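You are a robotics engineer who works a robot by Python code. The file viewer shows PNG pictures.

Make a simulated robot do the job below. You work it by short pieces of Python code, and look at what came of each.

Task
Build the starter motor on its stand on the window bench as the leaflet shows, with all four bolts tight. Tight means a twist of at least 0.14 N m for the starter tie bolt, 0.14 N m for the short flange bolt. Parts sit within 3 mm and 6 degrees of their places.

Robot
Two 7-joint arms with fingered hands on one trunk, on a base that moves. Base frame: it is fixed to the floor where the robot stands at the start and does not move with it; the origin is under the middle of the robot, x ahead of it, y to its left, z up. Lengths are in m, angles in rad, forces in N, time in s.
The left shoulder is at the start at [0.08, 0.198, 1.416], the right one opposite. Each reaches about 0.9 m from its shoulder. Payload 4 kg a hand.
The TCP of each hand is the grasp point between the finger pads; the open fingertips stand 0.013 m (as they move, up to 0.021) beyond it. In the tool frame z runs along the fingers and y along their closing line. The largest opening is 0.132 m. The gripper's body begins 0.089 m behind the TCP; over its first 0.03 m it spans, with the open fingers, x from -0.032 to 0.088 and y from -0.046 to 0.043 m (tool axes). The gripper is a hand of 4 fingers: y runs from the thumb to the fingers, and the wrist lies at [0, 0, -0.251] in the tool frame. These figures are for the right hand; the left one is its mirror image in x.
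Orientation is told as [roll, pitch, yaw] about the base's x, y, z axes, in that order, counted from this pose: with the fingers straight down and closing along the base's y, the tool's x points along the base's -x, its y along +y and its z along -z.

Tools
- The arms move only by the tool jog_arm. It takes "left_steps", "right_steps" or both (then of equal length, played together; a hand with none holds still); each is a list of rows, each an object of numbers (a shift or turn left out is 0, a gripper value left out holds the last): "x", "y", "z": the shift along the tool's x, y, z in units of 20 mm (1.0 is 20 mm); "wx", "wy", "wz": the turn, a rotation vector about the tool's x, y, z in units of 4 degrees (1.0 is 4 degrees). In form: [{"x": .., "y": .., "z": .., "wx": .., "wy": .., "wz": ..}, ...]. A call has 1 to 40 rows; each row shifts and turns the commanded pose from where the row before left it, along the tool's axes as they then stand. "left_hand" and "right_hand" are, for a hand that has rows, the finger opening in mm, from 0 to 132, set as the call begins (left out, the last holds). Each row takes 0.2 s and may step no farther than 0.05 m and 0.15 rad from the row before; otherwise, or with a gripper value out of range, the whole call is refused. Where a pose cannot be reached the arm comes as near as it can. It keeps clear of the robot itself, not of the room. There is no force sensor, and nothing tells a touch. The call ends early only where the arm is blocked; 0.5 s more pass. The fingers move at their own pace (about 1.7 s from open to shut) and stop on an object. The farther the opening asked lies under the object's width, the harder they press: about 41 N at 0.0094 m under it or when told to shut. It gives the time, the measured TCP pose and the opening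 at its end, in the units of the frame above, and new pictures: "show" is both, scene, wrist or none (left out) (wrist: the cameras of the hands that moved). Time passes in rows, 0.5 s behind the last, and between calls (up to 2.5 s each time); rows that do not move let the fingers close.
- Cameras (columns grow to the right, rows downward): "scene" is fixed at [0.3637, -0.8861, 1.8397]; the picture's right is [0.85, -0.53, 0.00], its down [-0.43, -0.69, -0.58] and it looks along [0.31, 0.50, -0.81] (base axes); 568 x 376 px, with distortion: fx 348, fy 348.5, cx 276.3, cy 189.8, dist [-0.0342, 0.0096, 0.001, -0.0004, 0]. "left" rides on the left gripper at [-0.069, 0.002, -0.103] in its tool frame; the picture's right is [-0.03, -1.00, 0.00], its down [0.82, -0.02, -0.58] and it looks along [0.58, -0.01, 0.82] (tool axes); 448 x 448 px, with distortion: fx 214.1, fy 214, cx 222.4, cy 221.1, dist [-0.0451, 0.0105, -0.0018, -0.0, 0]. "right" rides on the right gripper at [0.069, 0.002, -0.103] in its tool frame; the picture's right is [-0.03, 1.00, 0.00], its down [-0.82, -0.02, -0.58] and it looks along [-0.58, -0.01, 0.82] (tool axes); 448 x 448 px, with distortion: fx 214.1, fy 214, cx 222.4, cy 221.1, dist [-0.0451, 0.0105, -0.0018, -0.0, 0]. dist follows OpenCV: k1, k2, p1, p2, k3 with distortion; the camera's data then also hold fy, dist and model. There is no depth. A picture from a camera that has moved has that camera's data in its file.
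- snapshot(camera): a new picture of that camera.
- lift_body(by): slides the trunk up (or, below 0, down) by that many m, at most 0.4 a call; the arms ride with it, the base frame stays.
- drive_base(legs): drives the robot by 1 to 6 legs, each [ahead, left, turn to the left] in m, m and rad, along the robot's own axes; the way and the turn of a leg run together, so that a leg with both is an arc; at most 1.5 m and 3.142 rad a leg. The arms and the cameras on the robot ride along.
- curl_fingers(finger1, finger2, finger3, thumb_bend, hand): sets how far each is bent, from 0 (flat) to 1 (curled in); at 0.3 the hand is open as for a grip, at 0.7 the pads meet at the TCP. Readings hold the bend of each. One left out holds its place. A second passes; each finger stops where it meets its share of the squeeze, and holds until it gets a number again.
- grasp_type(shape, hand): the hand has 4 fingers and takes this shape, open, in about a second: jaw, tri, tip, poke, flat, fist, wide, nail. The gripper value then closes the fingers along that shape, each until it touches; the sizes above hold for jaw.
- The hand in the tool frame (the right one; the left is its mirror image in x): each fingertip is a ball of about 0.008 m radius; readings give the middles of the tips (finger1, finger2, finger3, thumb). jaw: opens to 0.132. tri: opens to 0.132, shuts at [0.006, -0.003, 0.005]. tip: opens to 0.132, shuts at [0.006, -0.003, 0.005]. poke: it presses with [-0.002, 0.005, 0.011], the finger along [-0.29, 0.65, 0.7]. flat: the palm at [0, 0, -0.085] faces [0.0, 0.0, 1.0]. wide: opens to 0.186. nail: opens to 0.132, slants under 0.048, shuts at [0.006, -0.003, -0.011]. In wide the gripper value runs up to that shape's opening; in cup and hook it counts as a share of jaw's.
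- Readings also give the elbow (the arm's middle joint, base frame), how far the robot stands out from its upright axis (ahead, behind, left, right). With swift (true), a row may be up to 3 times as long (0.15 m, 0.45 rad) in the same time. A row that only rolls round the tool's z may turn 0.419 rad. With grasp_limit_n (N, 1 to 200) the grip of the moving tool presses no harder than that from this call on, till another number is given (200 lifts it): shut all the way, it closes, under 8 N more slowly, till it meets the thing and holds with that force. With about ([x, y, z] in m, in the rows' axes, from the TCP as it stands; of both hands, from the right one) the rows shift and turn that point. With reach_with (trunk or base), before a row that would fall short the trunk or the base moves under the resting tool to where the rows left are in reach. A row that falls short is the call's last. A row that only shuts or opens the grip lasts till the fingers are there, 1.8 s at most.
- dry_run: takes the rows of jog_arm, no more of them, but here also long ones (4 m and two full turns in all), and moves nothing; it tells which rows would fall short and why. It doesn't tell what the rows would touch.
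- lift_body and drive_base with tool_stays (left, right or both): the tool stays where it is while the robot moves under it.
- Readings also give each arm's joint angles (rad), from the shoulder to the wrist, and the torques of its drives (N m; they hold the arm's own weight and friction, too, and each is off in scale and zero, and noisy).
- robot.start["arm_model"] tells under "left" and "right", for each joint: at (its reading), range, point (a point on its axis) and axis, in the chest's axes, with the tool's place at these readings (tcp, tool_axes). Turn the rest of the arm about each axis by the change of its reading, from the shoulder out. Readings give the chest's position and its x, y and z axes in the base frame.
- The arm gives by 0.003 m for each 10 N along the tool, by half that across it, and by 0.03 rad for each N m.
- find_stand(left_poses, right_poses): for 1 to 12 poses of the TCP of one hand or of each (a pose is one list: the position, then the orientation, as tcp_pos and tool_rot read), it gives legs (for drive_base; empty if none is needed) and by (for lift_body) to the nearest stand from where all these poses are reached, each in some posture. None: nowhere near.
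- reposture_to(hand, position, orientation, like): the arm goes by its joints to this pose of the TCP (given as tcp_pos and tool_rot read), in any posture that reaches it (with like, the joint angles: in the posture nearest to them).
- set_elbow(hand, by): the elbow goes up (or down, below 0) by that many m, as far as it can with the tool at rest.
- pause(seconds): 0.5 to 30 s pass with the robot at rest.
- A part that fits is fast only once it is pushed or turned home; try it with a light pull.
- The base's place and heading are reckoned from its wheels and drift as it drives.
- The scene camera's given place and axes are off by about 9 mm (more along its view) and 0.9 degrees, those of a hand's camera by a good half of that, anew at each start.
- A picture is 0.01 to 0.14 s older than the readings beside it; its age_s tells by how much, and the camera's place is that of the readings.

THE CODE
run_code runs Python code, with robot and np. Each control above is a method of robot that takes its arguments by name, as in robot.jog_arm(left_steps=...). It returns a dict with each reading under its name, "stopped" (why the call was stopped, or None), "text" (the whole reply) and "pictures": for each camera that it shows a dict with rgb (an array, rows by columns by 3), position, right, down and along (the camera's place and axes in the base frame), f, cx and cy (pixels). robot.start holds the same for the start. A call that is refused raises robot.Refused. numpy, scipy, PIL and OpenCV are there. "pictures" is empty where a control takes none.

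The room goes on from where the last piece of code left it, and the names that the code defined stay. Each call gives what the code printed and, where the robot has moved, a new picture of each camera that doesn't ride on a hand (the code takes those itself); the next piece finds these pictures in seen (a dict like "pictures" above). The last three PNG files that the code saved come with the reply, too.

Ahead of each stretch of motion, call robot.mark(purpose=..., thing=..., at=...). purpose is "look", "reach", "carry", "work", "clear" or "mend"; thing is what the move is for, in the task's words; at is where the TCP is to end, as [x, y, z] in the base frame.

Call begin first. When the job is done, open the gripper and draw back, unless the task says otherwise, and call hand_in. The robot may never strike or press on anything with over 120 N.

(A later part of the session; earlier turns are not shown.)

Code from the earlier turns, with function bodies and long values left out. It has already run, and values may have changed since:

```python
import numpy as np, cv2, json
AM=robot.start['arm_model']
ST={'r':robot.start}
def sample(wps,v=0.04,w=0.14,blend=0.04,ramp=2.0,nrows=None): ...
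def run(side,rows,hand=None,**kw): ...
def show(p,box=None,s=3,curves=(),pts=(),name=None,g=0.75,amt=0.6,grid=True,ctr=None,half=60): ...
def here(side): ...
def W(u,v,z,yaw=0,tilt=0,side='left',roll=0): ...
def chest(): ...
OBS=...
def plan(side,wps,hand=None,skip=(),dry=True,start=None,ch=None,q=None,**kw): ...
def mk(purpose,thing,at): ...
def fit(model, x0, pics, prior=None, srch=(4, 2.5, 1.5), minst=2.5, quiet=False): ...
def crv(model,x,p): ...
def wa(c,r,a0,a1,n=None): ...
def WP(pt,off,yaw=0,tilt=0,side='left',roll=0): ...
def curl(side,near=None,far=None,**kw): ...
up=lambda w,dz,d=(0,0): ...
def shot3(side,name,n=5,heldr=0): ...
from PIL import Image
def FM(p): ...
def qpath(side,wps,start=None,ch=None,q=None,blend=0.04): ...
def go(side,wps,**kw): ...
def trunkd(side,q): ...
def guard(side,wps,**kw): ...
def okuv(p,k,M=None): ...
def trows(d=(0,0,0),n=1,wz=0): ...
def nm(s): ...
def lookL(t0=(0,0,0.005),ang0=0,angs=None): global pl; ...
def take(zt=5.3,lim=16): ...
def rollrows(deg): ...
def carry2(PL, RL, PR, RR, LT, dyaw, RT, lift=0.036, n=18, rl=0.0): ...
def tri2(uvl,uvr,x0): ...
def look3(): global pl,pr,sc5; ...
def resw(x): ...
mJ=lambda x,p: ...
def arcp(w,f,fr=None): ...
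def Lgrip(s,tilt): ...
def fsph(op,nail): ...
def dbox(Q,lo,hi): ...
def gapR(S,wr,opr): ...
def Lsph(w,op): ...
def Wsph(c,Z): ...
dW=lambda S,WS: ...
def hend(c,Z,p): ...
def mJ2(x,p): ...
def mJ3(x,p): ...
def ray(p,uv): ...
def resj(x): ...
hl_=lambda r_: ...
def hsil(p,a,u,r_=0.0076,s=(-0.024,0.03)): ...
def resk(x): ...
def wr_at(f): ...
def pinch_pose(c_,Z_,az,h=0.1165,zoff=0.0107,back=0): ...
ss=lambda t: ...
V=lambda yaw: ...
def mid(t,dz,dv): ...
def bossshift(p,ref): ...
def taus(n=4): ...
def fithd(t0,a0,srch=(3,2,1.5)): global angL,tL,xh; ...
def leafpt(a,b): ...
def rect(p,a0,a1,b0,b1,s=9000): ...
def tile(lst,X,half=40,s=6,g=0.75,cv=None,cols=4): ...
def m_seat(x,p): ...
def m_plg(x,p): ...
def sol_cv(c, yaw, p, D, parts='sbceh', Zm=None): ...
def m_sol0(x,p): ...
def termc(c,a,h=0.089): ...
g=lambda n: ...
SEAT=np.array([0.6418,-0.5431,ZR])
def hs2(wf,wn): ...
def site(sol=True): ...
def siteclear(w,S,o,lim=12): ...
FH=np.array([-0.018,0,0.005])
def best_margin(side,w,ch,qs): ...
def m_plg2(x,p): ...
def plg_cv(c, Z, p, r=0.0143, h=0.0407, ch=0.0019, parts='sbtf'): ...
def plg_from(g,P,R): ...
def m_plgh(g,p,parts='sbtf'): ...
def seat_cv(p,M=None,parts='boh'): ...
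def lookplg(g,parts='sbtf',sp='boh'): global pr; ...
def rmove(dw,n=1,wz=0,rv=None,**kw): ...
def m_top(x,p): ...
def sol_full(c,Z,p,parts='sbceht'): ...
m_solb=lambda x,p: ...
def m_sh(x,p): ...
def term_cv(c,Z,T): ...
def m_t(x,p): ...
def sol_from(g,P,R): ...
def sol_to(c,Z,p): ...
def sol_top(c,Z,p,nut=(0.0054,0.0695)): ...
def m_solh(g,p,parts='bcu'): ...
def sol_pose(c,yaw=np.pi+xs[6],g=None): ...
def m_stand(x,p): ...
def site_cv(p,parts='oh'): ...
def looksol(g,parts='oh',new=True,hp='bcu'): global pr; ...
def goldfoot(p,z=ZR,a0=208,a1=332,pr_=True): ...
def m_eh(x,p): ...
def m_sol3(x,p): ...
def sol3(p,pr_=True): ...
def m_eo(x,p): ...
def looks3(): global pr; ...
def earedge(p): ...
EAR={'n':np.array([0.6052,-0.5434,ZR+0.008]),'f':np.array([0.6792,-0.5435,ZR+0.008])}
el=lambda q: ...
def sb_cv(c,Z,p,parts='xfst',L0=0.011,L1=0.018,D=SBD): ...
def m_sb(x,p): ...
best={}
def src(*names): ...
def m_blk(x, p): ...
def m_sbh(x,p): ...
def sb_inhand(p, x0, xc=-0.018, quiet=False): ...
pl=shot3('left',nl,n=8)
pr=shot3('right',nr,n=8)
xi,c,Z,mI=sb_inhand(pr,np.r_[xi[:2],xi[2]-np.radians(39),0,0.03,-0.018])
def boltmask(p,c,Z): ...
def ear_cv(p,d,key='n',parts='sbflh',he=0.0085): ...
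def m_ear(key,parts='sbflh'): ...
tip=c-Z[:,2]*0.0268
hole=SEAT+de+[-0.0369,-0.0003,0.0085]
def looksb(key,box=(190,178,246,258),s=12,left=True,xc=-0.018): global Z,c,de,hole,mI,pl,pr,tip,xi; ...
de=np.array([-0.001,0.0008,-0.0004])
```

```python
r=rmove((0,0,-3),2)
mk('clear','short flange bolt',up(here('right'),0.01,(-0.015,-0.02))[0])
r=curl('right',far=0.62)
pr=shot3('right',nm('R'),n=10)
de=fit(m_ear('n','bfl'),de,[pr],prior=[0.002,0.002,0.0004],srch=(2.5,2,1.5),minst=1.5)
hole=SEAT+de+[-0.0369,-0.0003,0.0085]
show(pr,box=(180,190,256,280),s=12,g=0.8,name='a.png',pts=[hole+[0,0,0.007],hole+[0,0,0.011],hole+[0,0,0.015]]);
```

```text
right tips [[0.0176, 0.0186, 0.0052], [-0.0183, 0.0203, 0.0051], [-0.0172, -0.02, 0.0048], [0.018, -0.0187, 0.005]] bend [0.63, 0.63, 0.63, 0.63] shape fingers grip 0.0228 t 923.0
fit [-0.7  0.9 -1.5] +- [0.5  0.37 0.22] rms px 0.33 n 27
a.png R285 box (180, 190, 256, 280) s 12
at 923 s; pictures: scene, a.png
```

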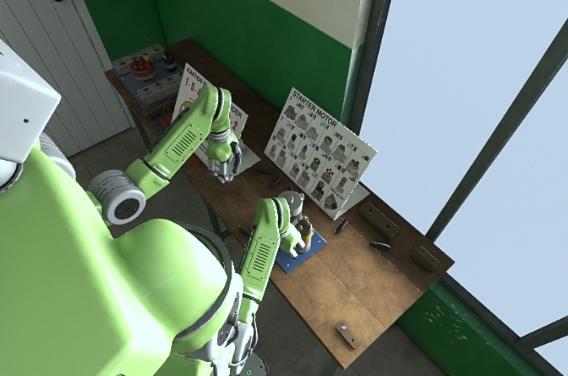

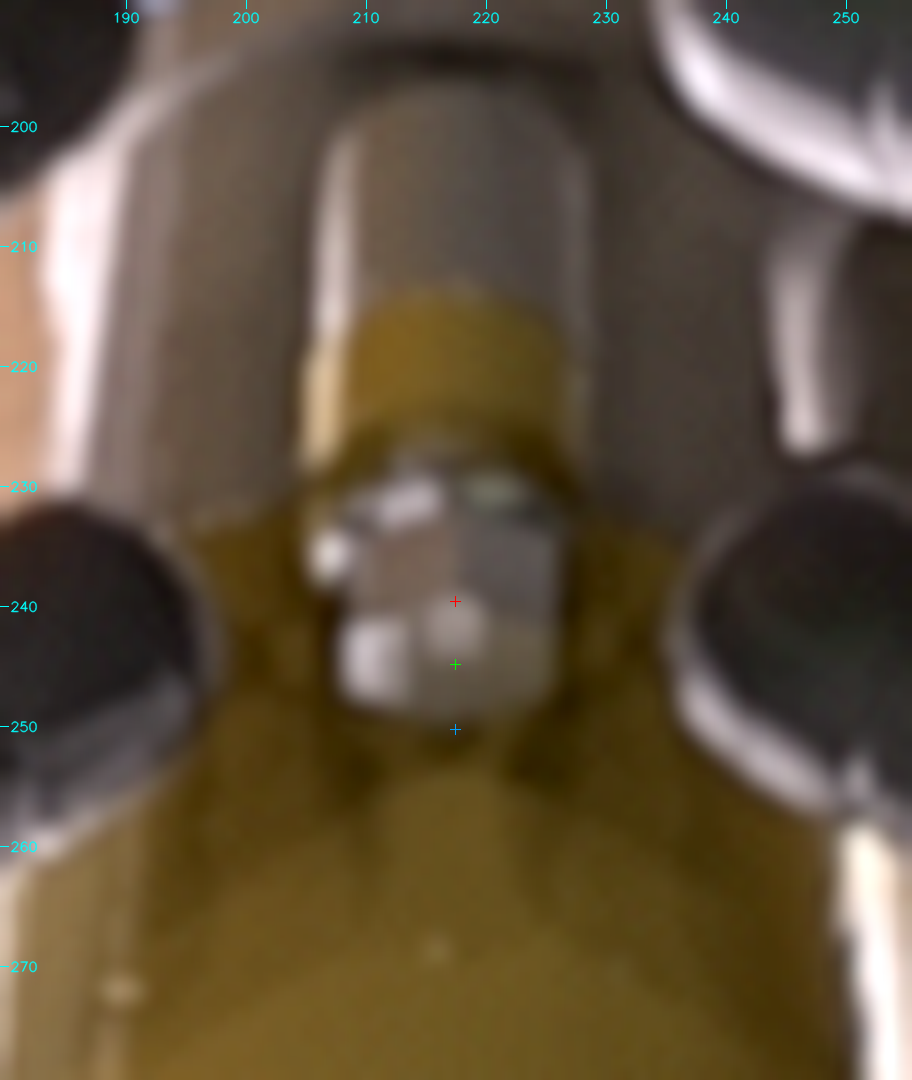

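```python
pNear=pr
h=here('right'); SA=np.array([0.5712,-0.8150,0.7872])
gA=WP(SA-[0,0,0.0036],FH,-101.5,14,'right')
rw=[up(h,0.008,(-0.018,-0.001)),up(h,0.012,(-0.020,-0.035)),W(0.595,-0.655,0.885,-22,7,'right'),W(0.59,-0.745,0.84,-80,10,'right'),up(gA,0.025),up(gA,0.011)]
print(guard('right',rw,blend=0.02)); plan('right',rw,hand=24,blend=0.02)
sq=sample([h]+rw,v=0.005,w=0.05,blend=0.02,ramp=0)
print([siteclear(w,hs2(0.024,0.024),site(),lim=8) for w in sq[:24:2]])
TIPa=np.array([-0.0115,0,0.0275]); hvF=WP(EAR['f']+[0.005,0,0.006],TIPa,-186,14,'right')
rwF=[up(gA,0.03),W(0.65,-0.72,0.875,-145,10,'right'),W(0.715,-0.60,0.912,-175,12,'right'),up(hvF,0.002,(0.010,-0.008)),hvF]
Q1=qpath('right',rw+[gA],blend=0.02); Q2=qpath('right',rwF,start=gA,q=Q1[-1],blend=0.03); print(min(trunkd('right',q) for q in Q2),Q1[-1].round(2),Q2[-1].round(2),np.array(AM['right']['range']).round(2).T)
```

```text
0.084
right 17 rows; every row is in reach | close: {('hand', 'motor'): (0.015, 0), ('hand', 'boss'): (0.022, 0), ('hand', 'ear1b'): (0.014, 0), ('hand', 'bolt1'): (0.012, 0), ('hand', 'se1'): (0.011, 0), ('hand', 'solenoid'): (0.015, 8), ('hand', 'bench'): (0.018, 32), ('hand', 'block'): (0.016, 32)} of 33 | ik 0.0002 [ 0.28 -0.44  0.9   1.02  0.34 -1.84  0.77]
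[{}, {}, {}, {}, {}, {}, {}, {}, {}, {}, {}, {}]
0.09070277635827428 [ 0.28 -0.42  0.87  1.    0.32 -1.8   0.76] [-0.08  0.44  0.82  0.18  0.78 -2.03  2.69] [[-1.87 -1.15 -0.45  0.03 -2.86 -2.86 -3.  ]
 [ 1.87  2.16  1.66  2.57  2.86  2.86  3.  ]]
at 923 s; pictures: scene
```

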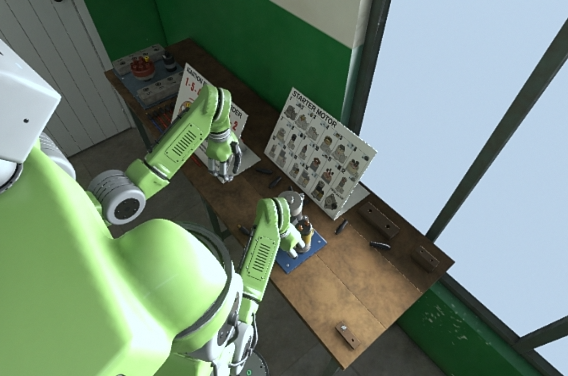

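```python
mk('reach','short flange bolt',gA[0])
r=go('right',rw,hand=24,v=0.028,blend=0.02,ramp=3.5,post=1)
pr=shot3('right',nm('R'),n=10)
xa=fit(m_sb,np.r_[SA,best['a'][3],0,0],[pr],prior=[0.003,0.003,1e-5,0.05,0.02,0.02],srch=(4,2.5,2,1.5,1.2)); print(np.degrees(xa[3:]))
def m_hole(x,p): return [okuv(p,wa(np.r_[x[:2],0.7686],x[2],0,360,14),FM(p))]
xo=fit(m_hole,[xa[0],xa[1]-0.04,0.003],[pr],prior=[0.003,0.003,0.001],srch=(3,2,1.5)); print('spacing',np.linalg.norm(xa[:2]-xo[:2]))
show(pr,box=(150,160,290,300),s=7,curves=crv(m_sb,xa,pr)+crv(m_hole,xo,pr),g=0.9,name='a.png');
```

```text
right 20 rows; at [ 0.5747 -0.7954  0.7955] err mm [-0.2  1.3  0.4] deg [ 0.08  0.09 -0.13] grip 0.0234 q [0.278, -0.459, 0.929, 0.993, 0.337, -1.827, 0.778] t 927.6
fit [ 570.2 -815.   787.2  853.    -4.4    1.5] +- [ 0.18  0.2   0.01 48.13 17.95 13.35] rms px 0.29 n 42
[48.8728 -0.2505  0.086 ]
fit [ 570.3 -855.6    2.5] +- [0.28 0.35 0.22] rms px 0.18 n 14
spacing 0.04065414192700579
a.png R286 box (150, 160, 290, 300) s 7
at 928 s; pictures: scene, a.png
```

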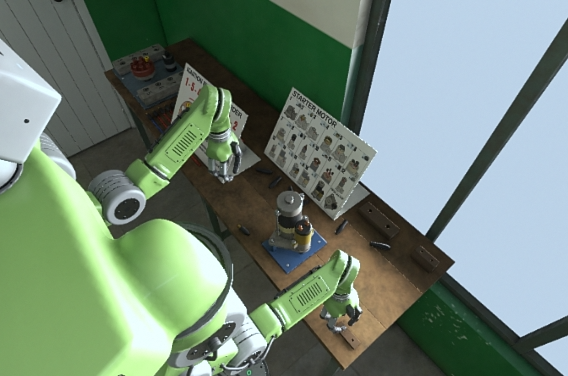

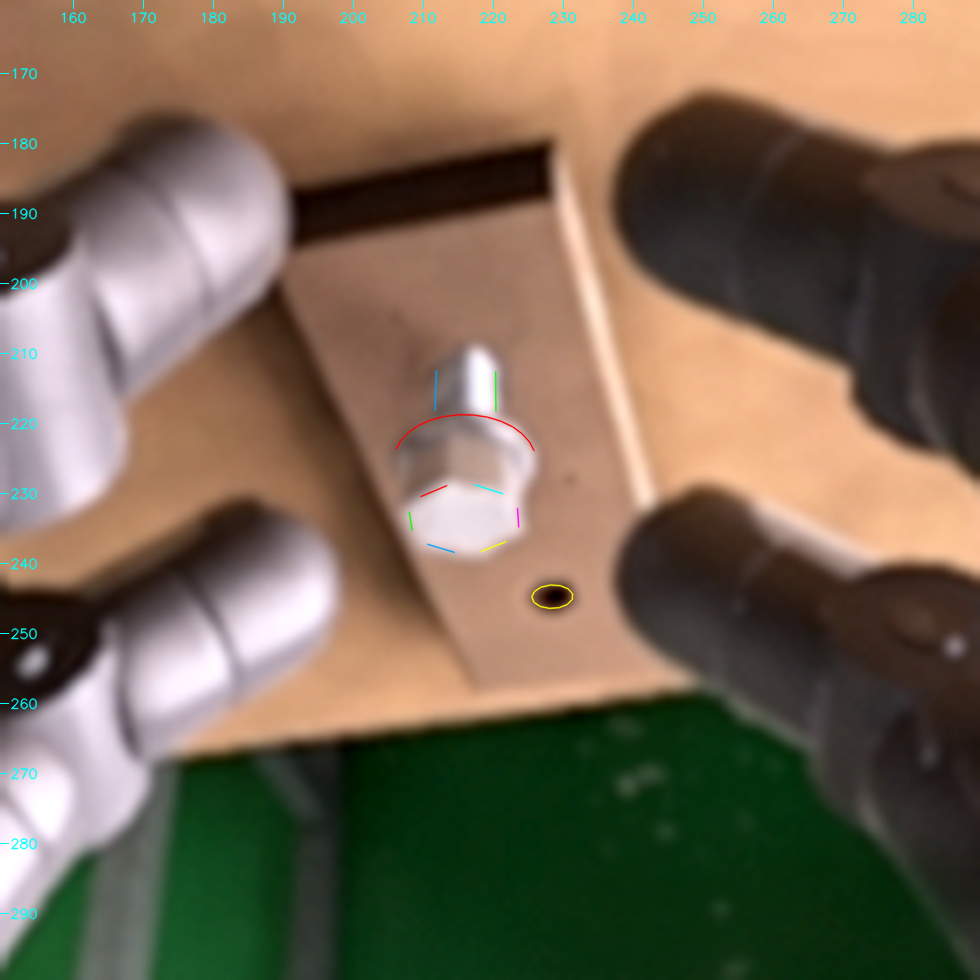

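```python
SA=np.array([0.5703,-0.8147,0.7874]); gA=WP(SA-[0,0,0.0035],FH,-101.5,14,'right')
P,R=here('right'); r=rmove((gA[0]-P)*1000,3)
pr=shot3('right',nm('R'),n=10)
xa=fit(m_sb,np.r_[SA,xa[3],0,0],[pr],prior=[0.003,0.003,1e-5,0.05,0.02,0.02],srch=(3,2.5,2,1.5,1.2))
P,R=here('right'); e=R.T@(xa[:3]-[0,0,0.0035]-P)*1000; print('hex in tool',e.round(2))
ims=[show(pr,box=(170,190,266,286),s=10,curves=crv(m_sb,xa,pr),g=0.9)]
if abs(e[0]+18)<0.9 and abs(e[1]+0.4)<1.2 and abs(e[2]-5)<1.1:
    r=curl('right',far=0.72); pr=shot3('right',nm('R'),n=10); ims.append(show(pr,box=(170,190,266,286),s=10,g=0.9))
Image.fromarray(np.hstack(ims)).save('a.png')
```

```text
fit [ 570.5 -814.5  787.4  861.4   -7.4   -5.2] +- [ 0.17  0.18  0.01 47.82 17.23 12.49] rms px 0.28 n 44
hex in tool [-17.83   0.02   3.89]
at 929 s; pictures: scene, a.png
```

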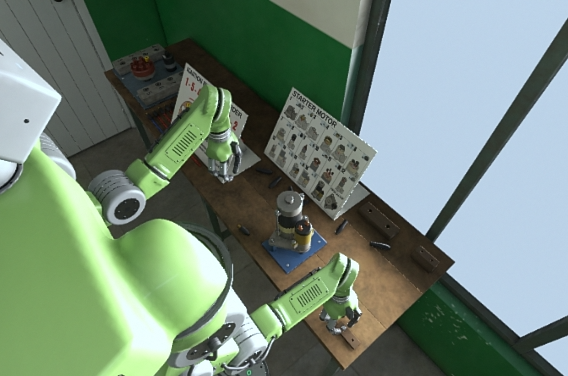

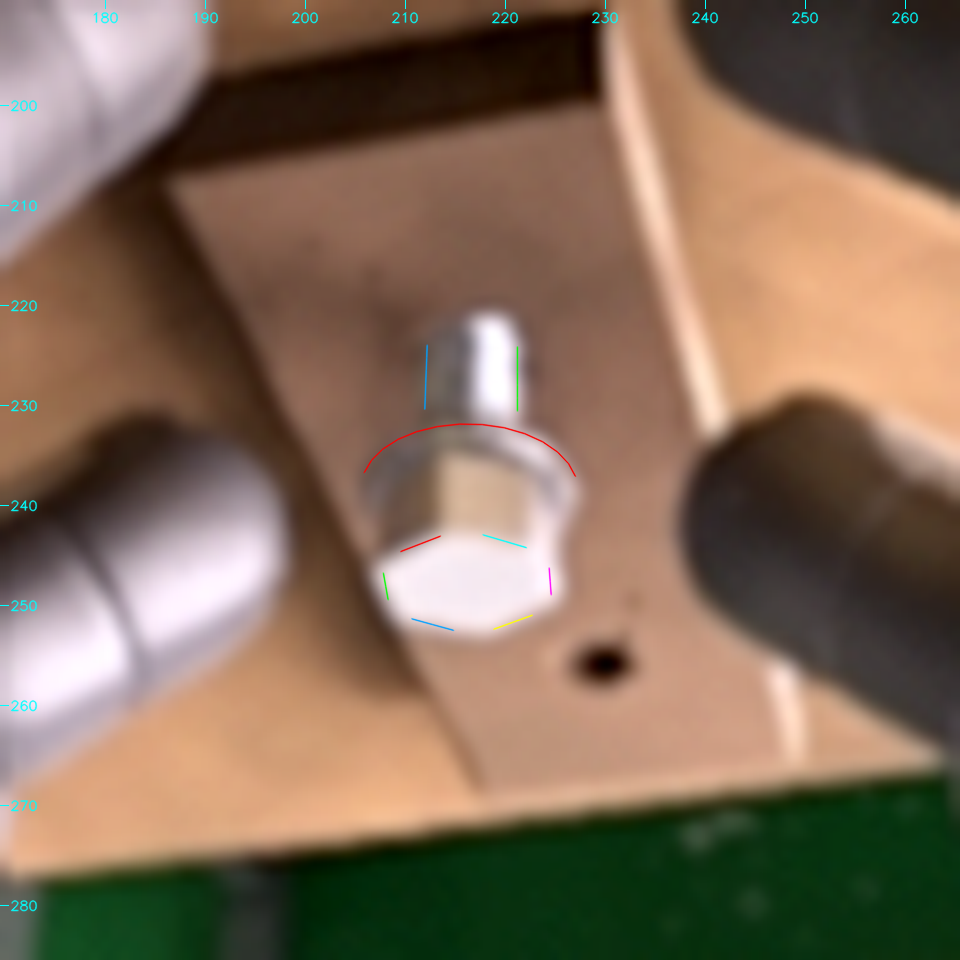

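```python
r=curl('right',far=0.72); p0=shot3('right',nm('R'),n=6)
gap=r['right_fingertips'][1][1]-r['right_fingertips'][2][1]
ims=[show(p0,box=(170,190,266,286),s=10,g=0.9)]
if 0.021<gap<0.027:
    h=here('right'); mk('carry','short flange bolt',hvF[0])
    r=go('right',[up(h,0.026)],v=0.007,ramp=1.5,post=1); print(r['right_fingertips'])
    pr=shot3('right',nm('R'),n=8)
    xi,c,Z,mI=sb_inhand(pr,[0,0.004,xa[3],0,0,-0.018]); P,R=here('right'); TIP=R.T@(c-Z[:,2]*0.0268-P)
    print('top in tool',(R.T@(c-P)*1000).round(1),'tip in tool',(TIP*1000).round(1),np.degrees(xi[2:5]))
    ims.append(show(pr,box=(170,190,266,286),s=10,curves=crv(mI,xi,pr),g=0.9))
Image.fromarray(np.hstack(ims)).save('a.png')
```

```text
right tips [[0.0177, 0.0204, 0.0052], [-0.0181, 0.0119, 0.0049], [-0.0178, -0.0124, 0.0055], [0.0182, -0.0202, 0.0052]] bend [0.63, 0.67, 0.68, 0.63] shape fingers grip 0.0249 t 930.1
right 6 rows; at [ 0.5746 -0.7969  0.8094] err mm [ 0.3 -0.6 -0.5] deg [ 0.   -0.11  0.05] grip 0.0249 q [0.279, -0.489, 0.972, 1.016, 0.36, -1.873, 0.791] t 931.6
[[0.0177, 0.0204, 0.0052], [-0.0175, 0.0102, 0.0047], [-0.0185, -0.0105, 0.005], [0.0182, -0.0202, 0.0052]]
fit [  0.8   3.2 840.4  67.8 -17.4 -18. ] +- [  0.48   0.48 194.45  35.26  27.96   0.01] rms px 0.24 n 19
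top in tool [-19.    0.8   1.9] tip in tool [-10.8   0.9  27.5] [48.1495  3.8844 -0.9955]
at 932 s; pictures: scene, a.png
```

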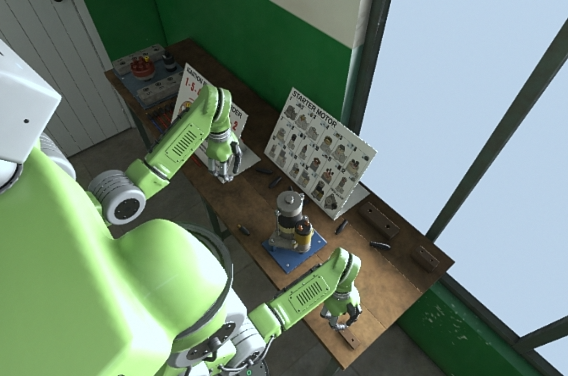

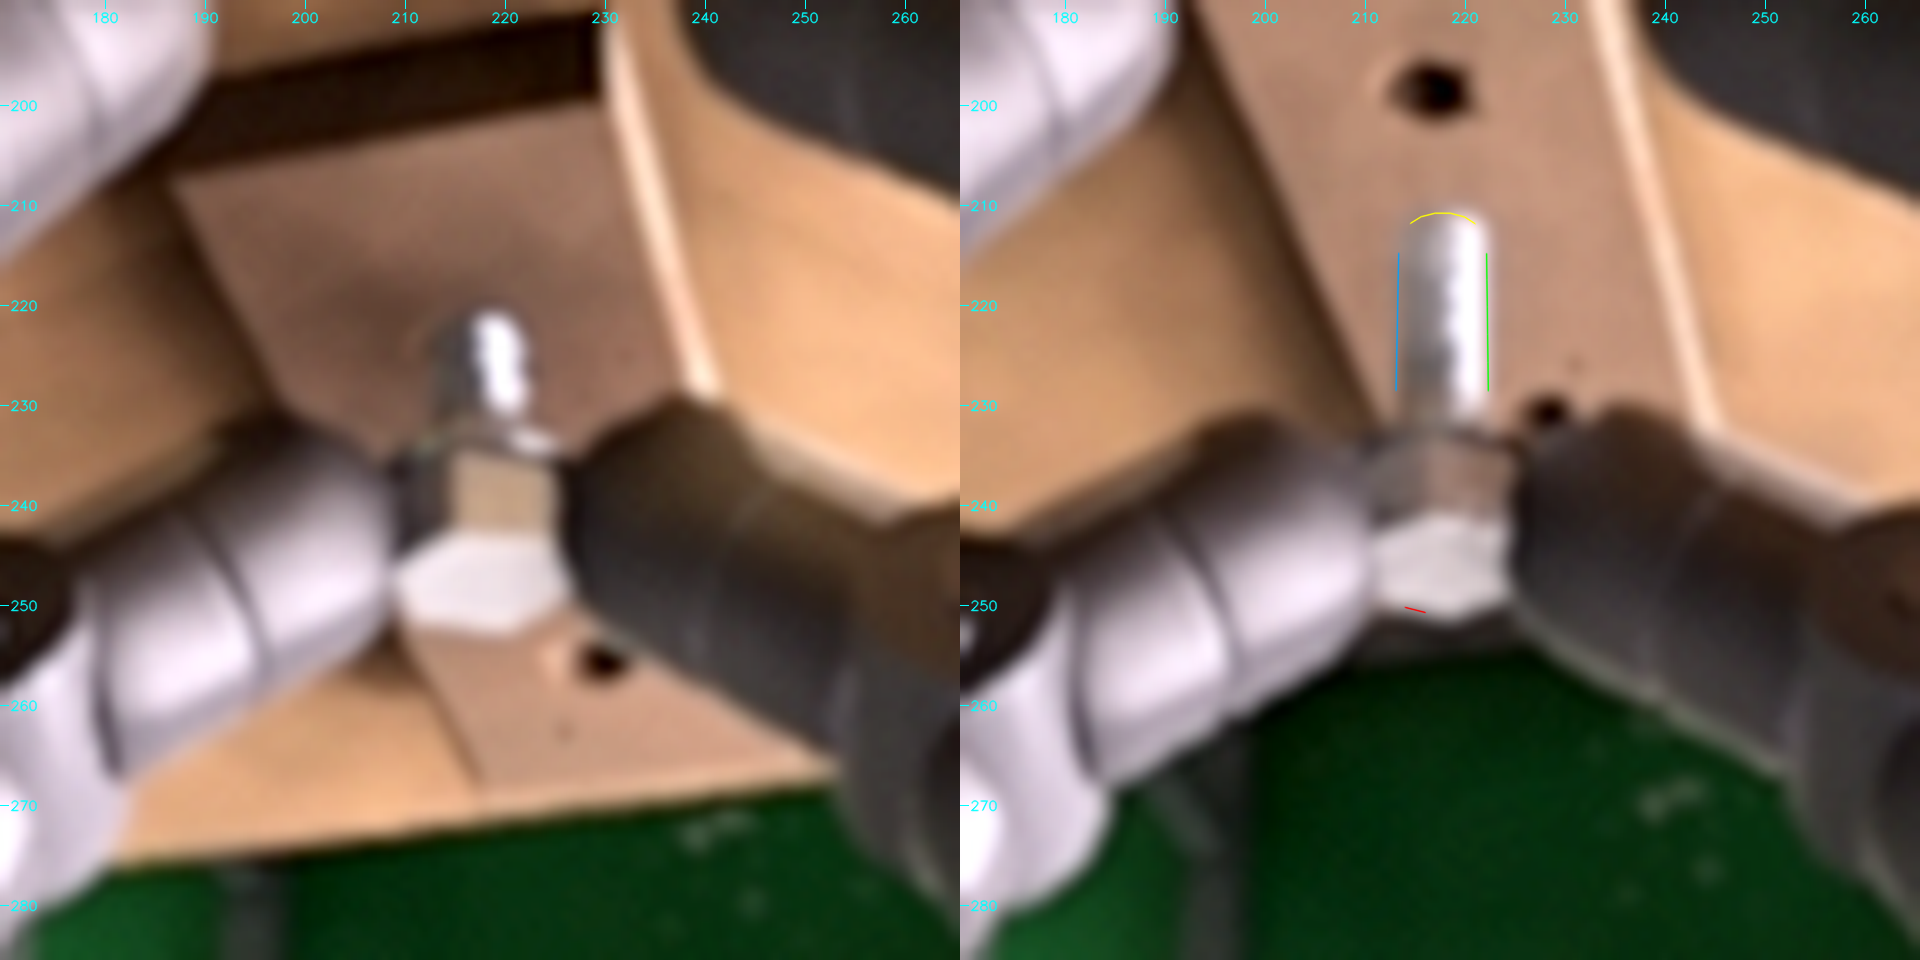

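```python
hvF=WP(EAR['f']+[0.005,0,0.006],TIP,-186,14,'right'); dnF=WP(EAR['f']+[0,0,-0.014],TIP,-186,14,'right')
rwF=[up(here('right'),0.02,(0.01,0.01)),W(0.65,-0.72,0.875,-145,10,'right'),W(0.715,-0.60,0.912,-175,12,'right'),up(hvF,0.002,(0.010,-0.008)),hvF]
print(guard('right',rwF,blend=0.03)); plan('right',rwF,hand=22,blend=0.03); plan('right',rwF+[up(dnF,0.02),dnF],hand=22,blend=0.003)
sq=sample([here('right')]+rwF,v=0.005,w=0.05,blend=0.03,ramp=0)
print([siteclear(w,hs2(0.008,0.024),site(),lim=10) for w in sq[-20::2]],siteclear(dnF,hs2(0.008,0.024),site()),siteclear(dnF,hs2(0.024,0.024),site()))
print(list(OBS.keys()) if isinstance(OBS,dict) else OBS)
```

```text
0.087
right 14 rows; every row is in reach | close: {('hand', 'solenoid'): (0.007, 32), ('hand', 'motor'): (0.008, 32), ('hand', 'ear2'): (0.005, 32), ('hand', 'se2'): (0.023, 32), ('hand', 'bolt2'): (0.008, 32)} of 33 | ik 0.0003 [-0.08  0.44  0.83  0.15  0.78 -2.02  2.68]
right 15 rows; every row is in reach | close: {('hand', 'solenoid'): (0.003, 34), ('hand', 'se2'): (0.006, 35), ('hand', 'motor'): (0.004, 35), ('hand', 'ear2'): (0.005, 33), ('hand', 'bolt2'): (0.007, 35), ('hand', 'boss'): (0.012, 35)} of 36 | ik 0.0003 [-0.08  0.43  0.78  0.17  0.75 -1.97  2.65]
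[{}, {}, {}, {}, {}, {}, {}, {}, {}, {}] {'yoke': 7.1, 'cap': 6.1, 'tb2': 10.3, 'seat': 11.9, 'e2': 1.2, 'sol': 1.3, 't2': 10.4} {'yoke': 5.2, 'cap': 4.2, 'tb2': 7.3, 'e2': 6.3, 'sol': 3.8}
['leaflet', 'card', 'wall', 'motor', 'boss', 'rig', 'bench', 'comm', 'ear2', 'hear1', 'ear1b', 'bolt1', 'bolt2', 'hear2', 'se1', 'se2', 'solenoid', 'block']
at 932 s; pictures: scene
```

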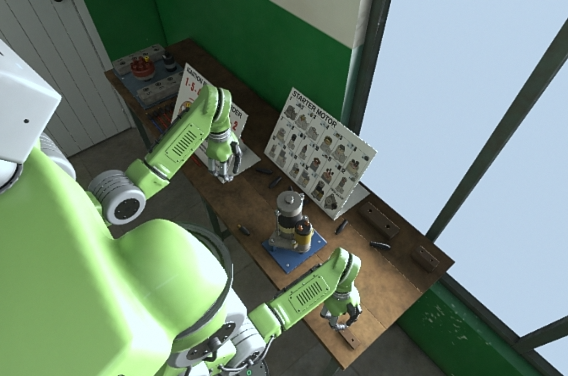

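```python
r=go('right',rwF,v=0.028,blend=0.03,ramp=3.5,post=1); print(r['right_fingertips'],chest()[0])
xi[2]-=np.radians(84.5); xi[3:5]=(0,-0.04)
de=np.zeros(3)
pr=shot3('right',nm('R'),n=10)
for parts in ('sbflh','bflh','sbcflh'): fit(m_ear('f',parts),[0,0,0],[pr],prior=[0.003,0.003,0.002],srch=(4,3,2,1.5),minst=1.5)
de=fit(m_ear('f','bflh'),[0,0,0],[pr],prior=[0.003,0.003,0.002],srch=(4,3,2,1.5),minst=1.5)
looksb('f',left=False)
show(pr,box=(160,170,270,330),s=7,curves=crv(m_ear('f','sbcflh'),de,pr),g=0.6,name='b.png');
```

```text
right 17 rows; at [ 0.7013 -0.5436  0.9   ] err mm [-0.   0.8 -0.8] deg [ 0.16 -0.05 -0.01] grip 0.0249 q [-0.082, 0.428, 0.874, 0.11, 0.768, -1.997, 2.67] t 935.4
[[0.0177, 0.0204, 0.0052], [-0.0175, 0.0102, 0.0047], [-0.0185, -0.0105, 0.005], [0.0182, -0.0202, 0.0052]] [ 0.1275 -0.5572  1.3927]
fit [-2.6  0.3 -3.5] +- [0.45 0.19 0.36] rms px 0.3 n 44
fit [-2.7  0.3 -3.6] +- [0.47 0.22 0.37] rms px 0.31 n 41
fit [ 0.1 -0.1 -0.5] +- [0.33 0.19 0.23] rms px 0.3 n 57
fit [-2.7  0.3 -3.6] +- [0.47 0.22 0.37] rms px 0.31 n 41
top in tool [-18.7   0.7   2.7] tip in tool [-10.9   0.9  28.3] [-36.9  -0.5  -2.8] tcp [ 0.7013 -0.5436  0.9   ] tau [-0.01, 17.83, 11.79, 5.85, 0.16, -0.05, 0.01]
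fit [-2.8  0.2 -3.7] +- [0.37 0.22 0.27] rms px 0.19 n 33
hole-tip [-7.9 -0.6 -7.6]
b.png R291 box (160, 170, 270, 330) s 7
at 935 s; pictures: scene, a.png, b.png
```

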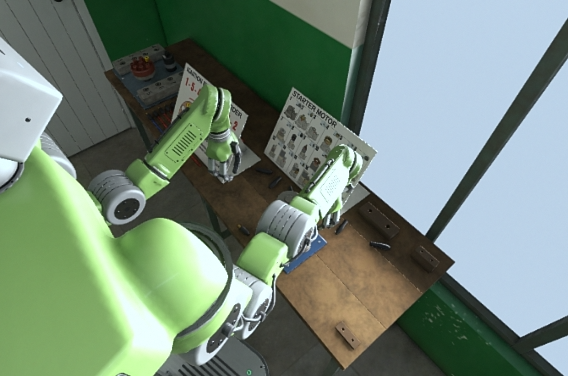

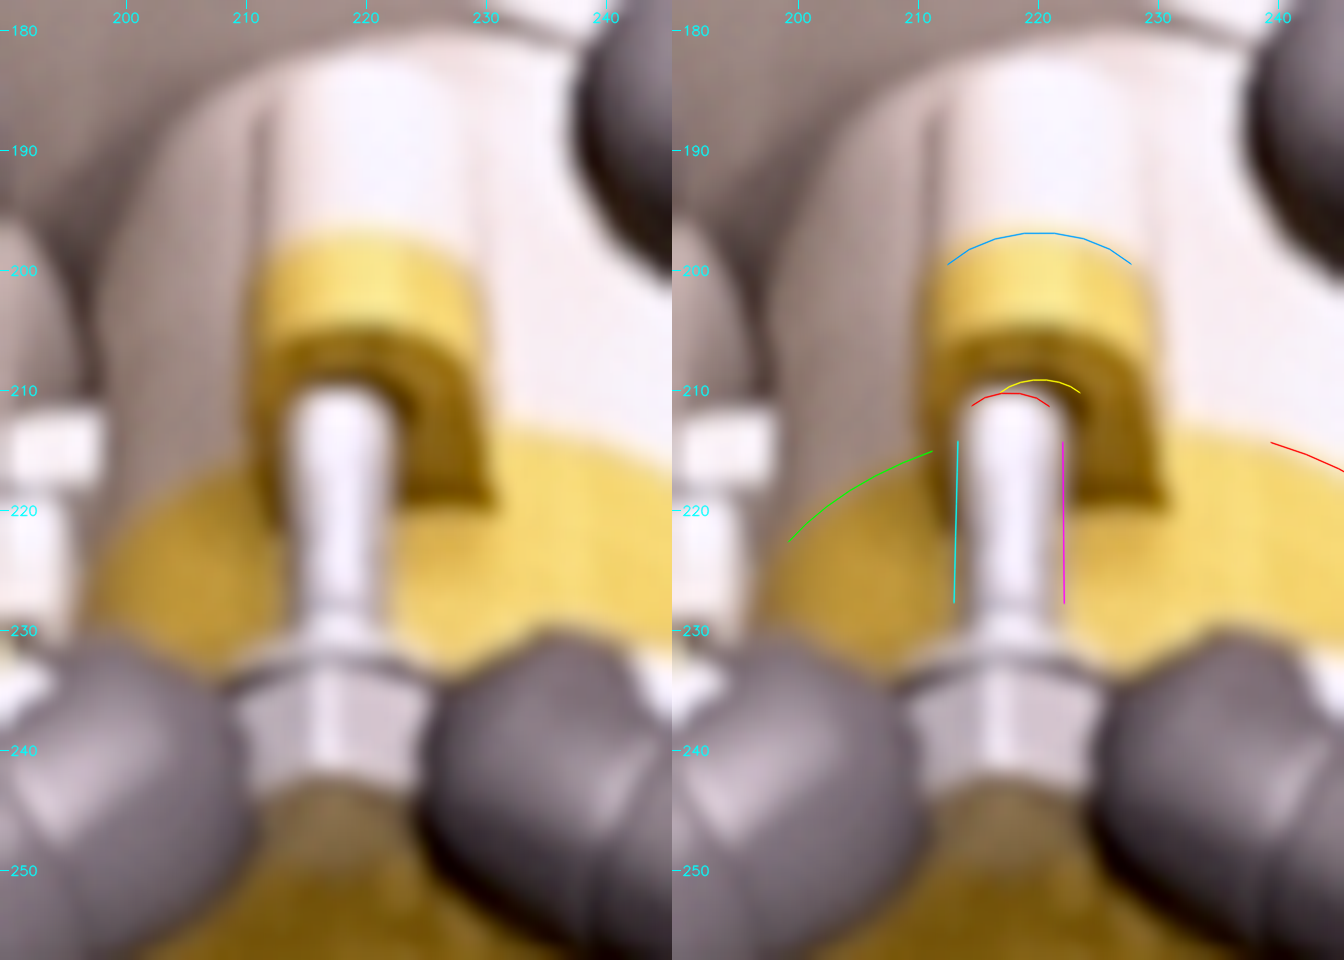

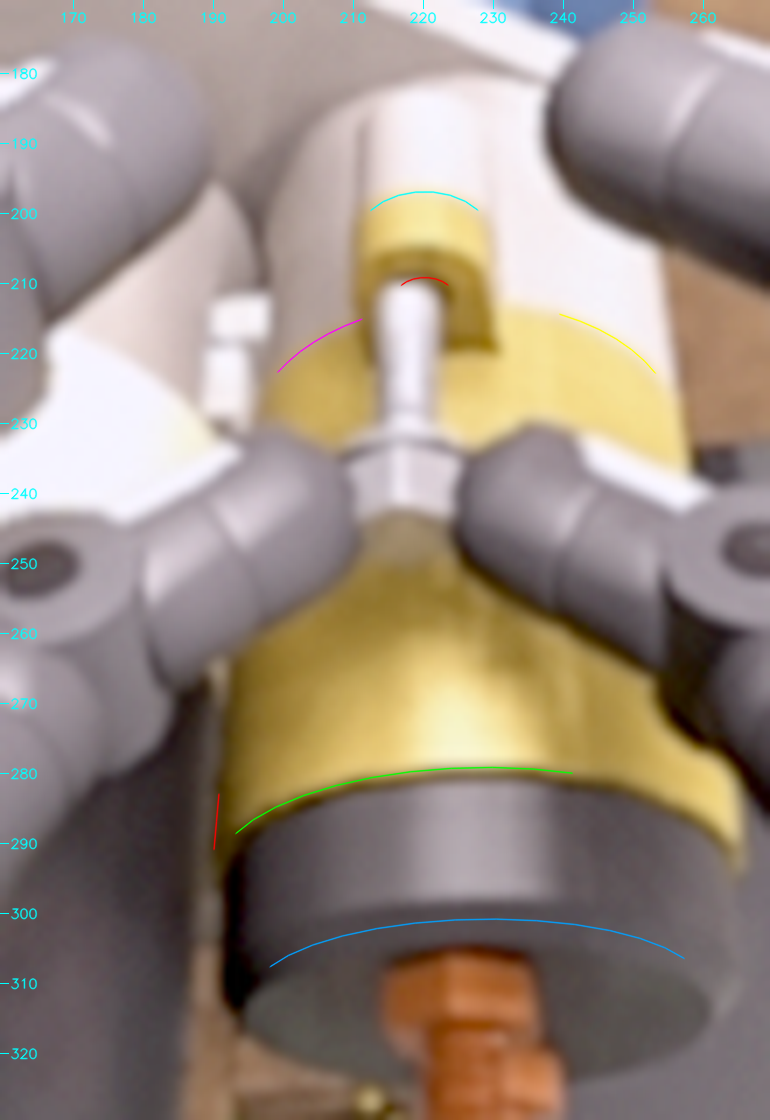

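```python
r=rmove((-5.1,-1.4,-5.2),2)
de=np.array([0.0,0.0,-0.0009])
looksb('f',left=False); print(chest()[0],r['right_joint angles'])
```

```text
top in tool [-18.7   0.6   2.5] tip in tool [-11.2   0.9  28.3] [-36.9  -0.6  -2.1] tcp [ 0.6967 -0.5456  0.896 ] tau [-0.09, 17.43, 11.81, 5.89, 0.09, 0.02, 0.02]
fit [-2.  -0.8 -1.2] +- [0.35 0.21 0.25] rms px 0.26 n 38
hole-tip [-2.3  0.4 -1.3]
[ 0.1275 -0.5572  1.3927] [-0.084, 0.401, 0.887, 0.117, 0.763, -1.988, 2.665]
at 936 s; pictures: scene, a.png
```

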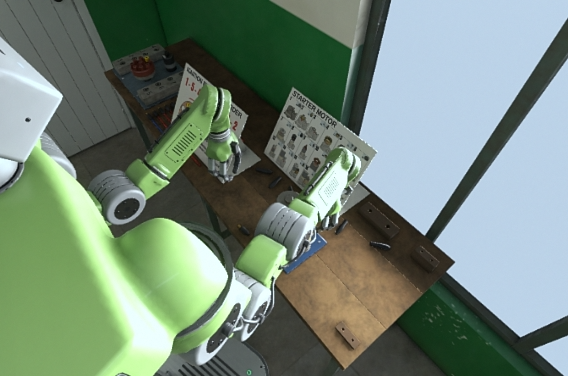

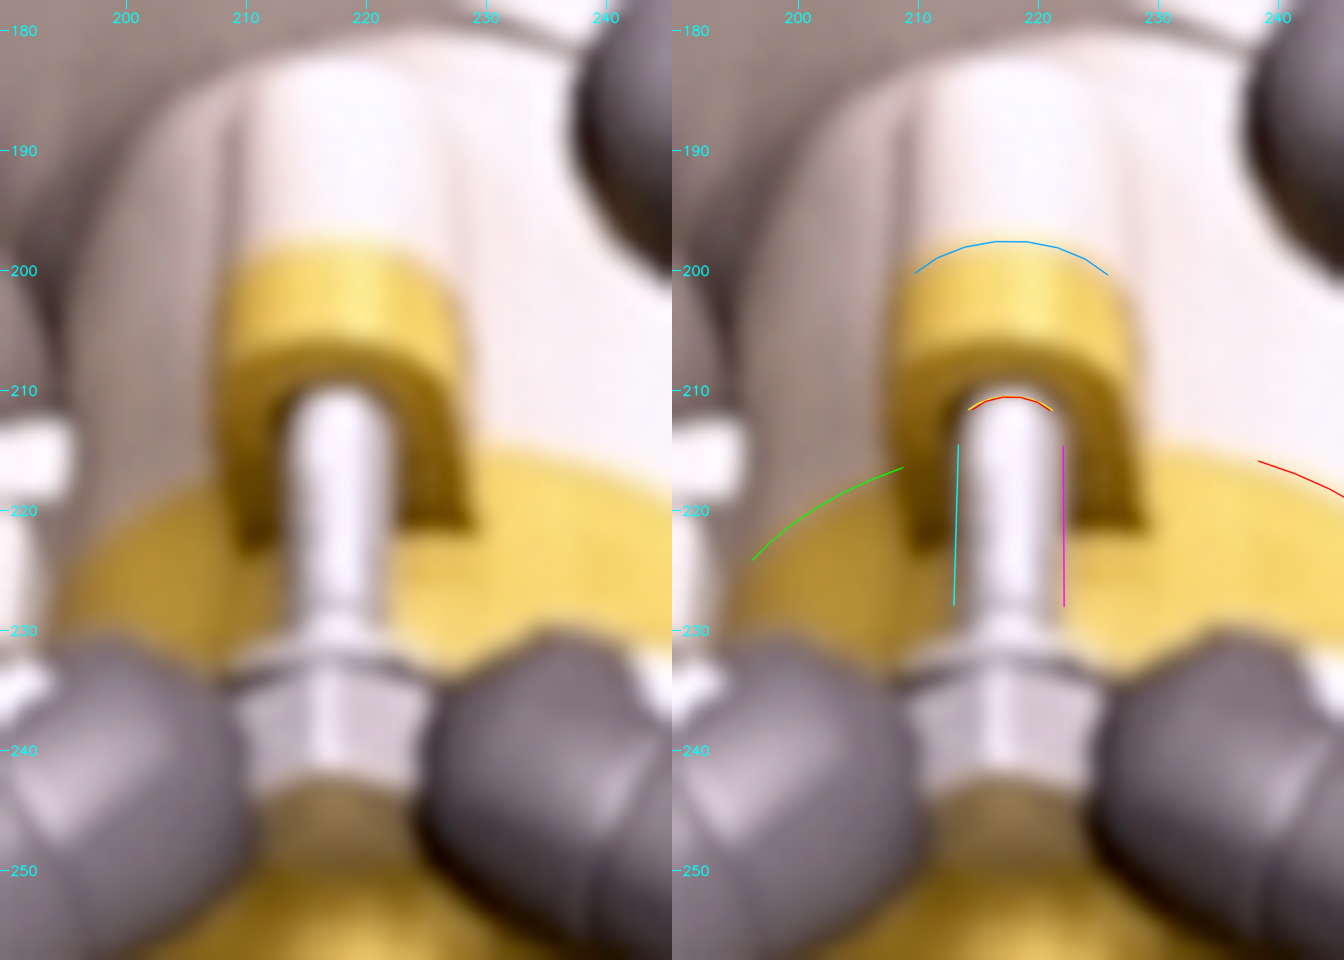

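```python
r=rmove((-1.6,0.3,-0.2),1)
looksb('f',left=False)
```

```text
top in tool [-18.1   0.9   4.5] tip in tool [-11.9   0.8  30.5] [-35.3   0.5   0.5] tcp [ 0.6944 -0.5448  0.895 ] tau [-0.48, 17.3, 11.73, 5.73, 0.14, -0.1, 0.05]
fit [-2.5 -0.1 -2. ] +- [0.35 0.21 0.26] rms px 0.33 n 38
hole-tip [0.7 0.  1. ]
at 936 s; pictures: scene, a.png
```

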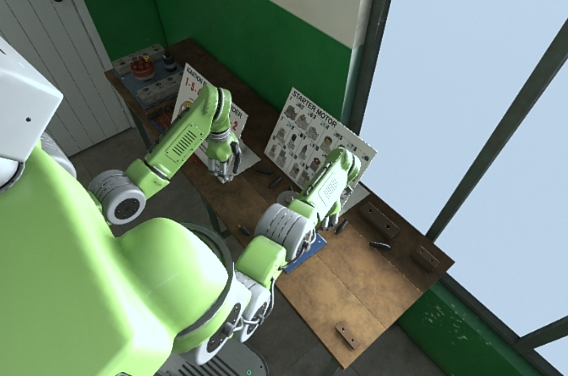

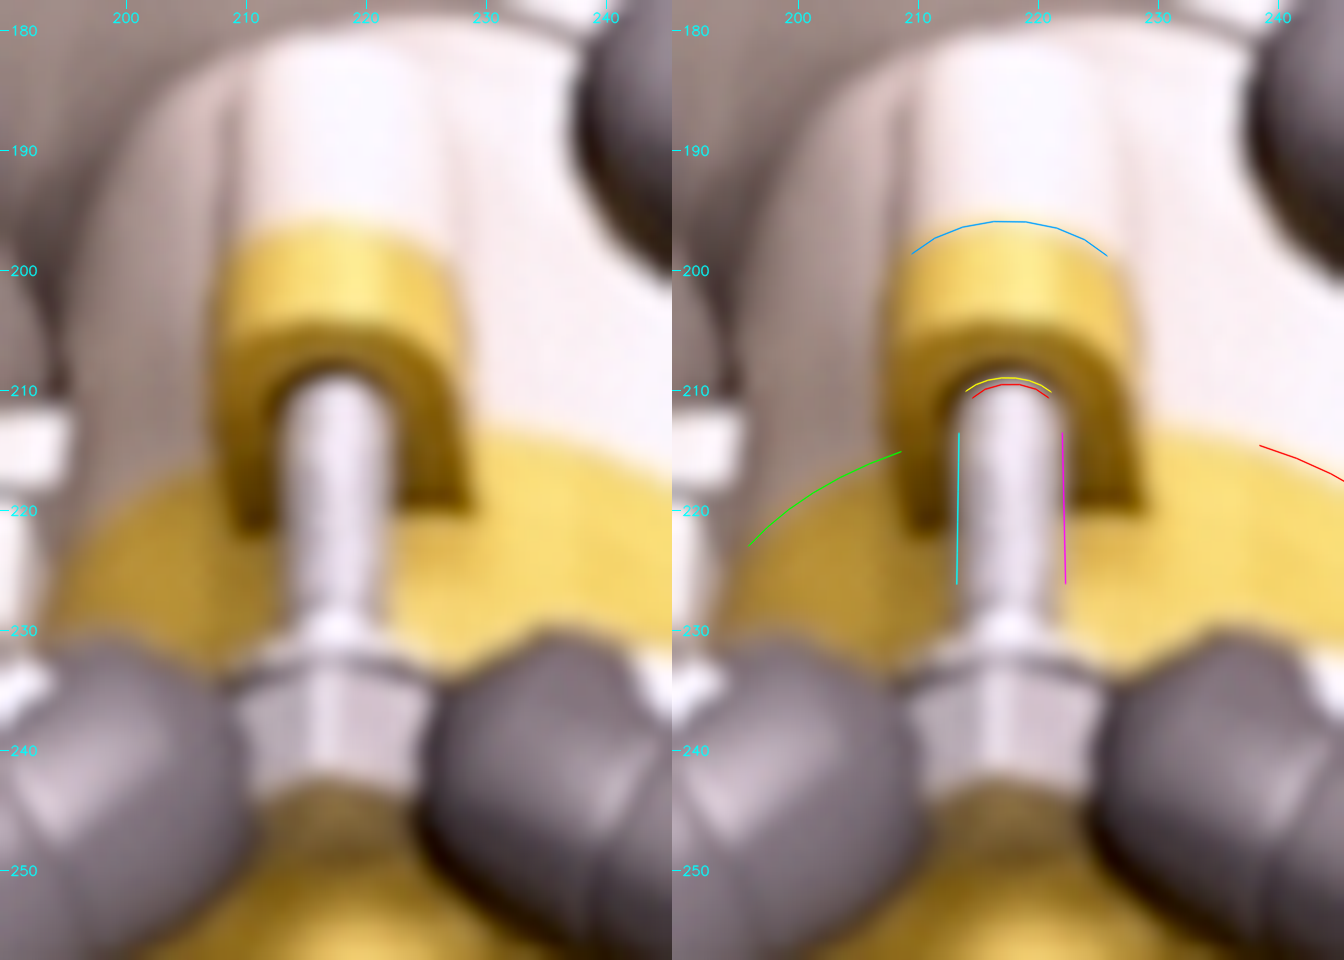

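```python
xi[1]=0.0032
rows=trows(here('right')[1].T@np.array([0.5,0,-1.8]),1)+trows(here('right')[1].T@np.array([1.1,0,-2.4]),2)
r=run('right',rows)
looksb('f',left=False)
```

```text
top in tool [-19.5   1.6  -0.5] tip in tool [-12.6   0.9  25.4] [-33.4   1.5  -0.9] tcp [ 0.6965 -0.5443  0.8901] tau [-0.07, 16.94, 12.2, 5.81, 0.08, 0.0, 0.02]
fit [-2.2  0.3 -2.3] +- [0.35 0.21 0.23] rms px 0.27 n 36
hole-tip [-1.6  0.1  0.4]
at 937 s; pictures: scene, a.png
```

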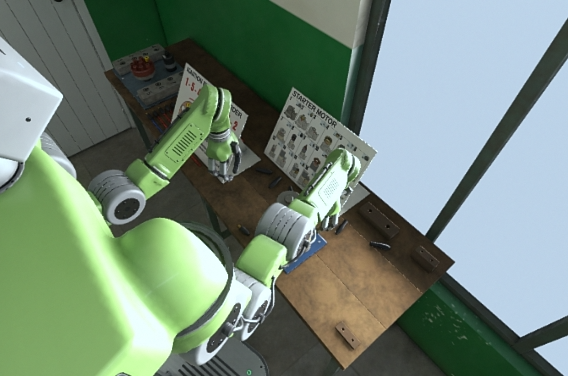

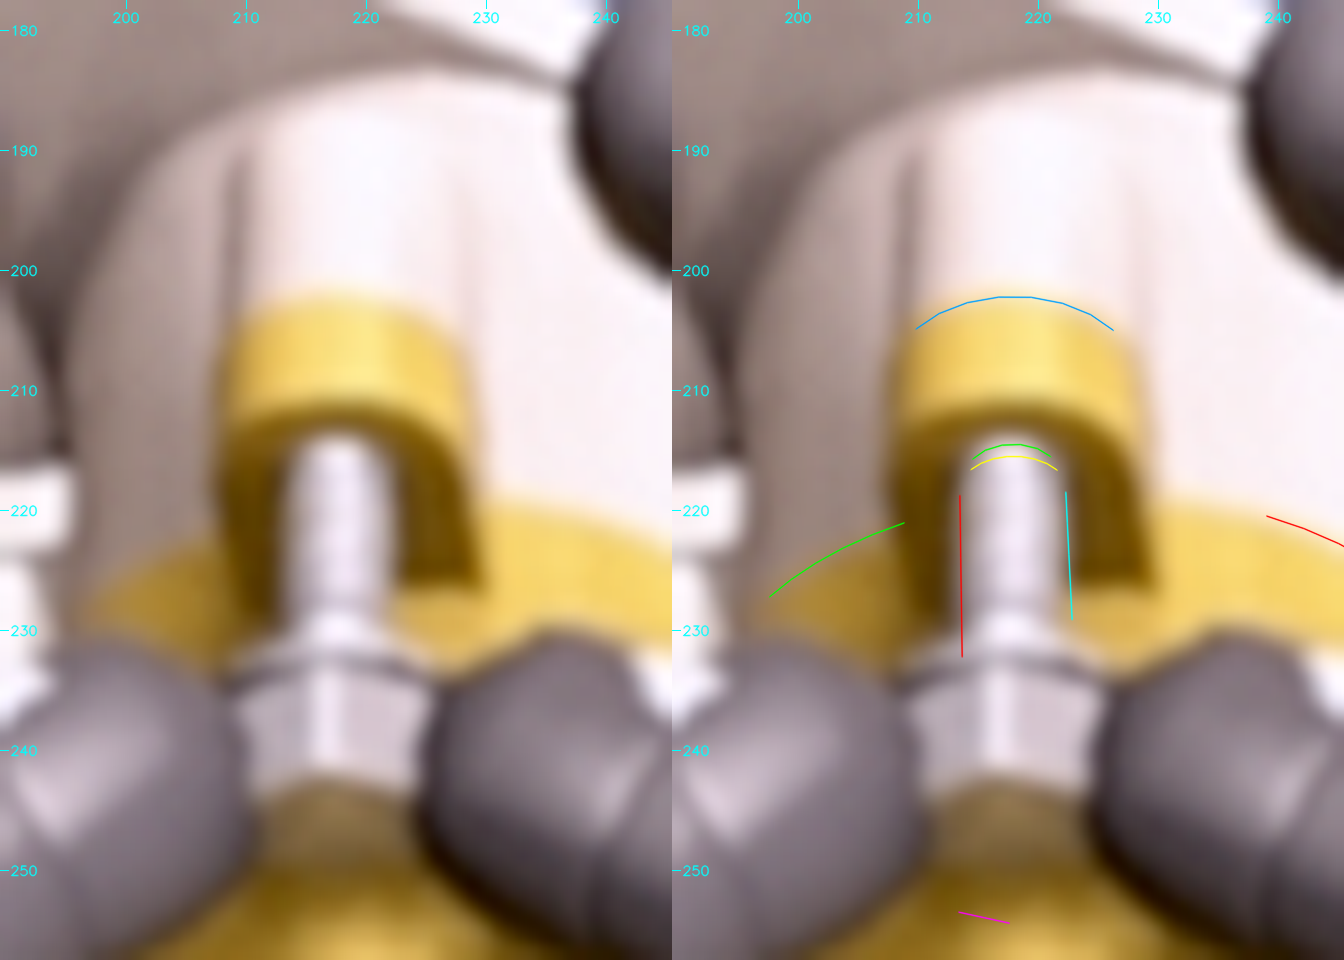

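```python
p0=pr
r=rmove((-0.3,0,-8),5)
pr=shot3('right',nm('R'),n=10); print(here('right')[0],r['right_joint torques'],r['right_fingertips'])
Image.fromarray(np.hstack([show(p,box=(190,180,246,270),s=12,g=0.9) for p in (p0,pr)])).save('a.png')
```

```text
[ 0.6973 -0.5454  0.8823] [-0.88, 16.6, 11.82, 5.71, 0.12, -0.1, 0.08] [[0.0177, 0.0204, 0.0052], [-0.0175, 0.0102, 0.0047], [-0.0185, -0.0105, 0.005], [0.0182, -0.0202, 0.0052]]
at 939 s; pictures: scene, a.png
```

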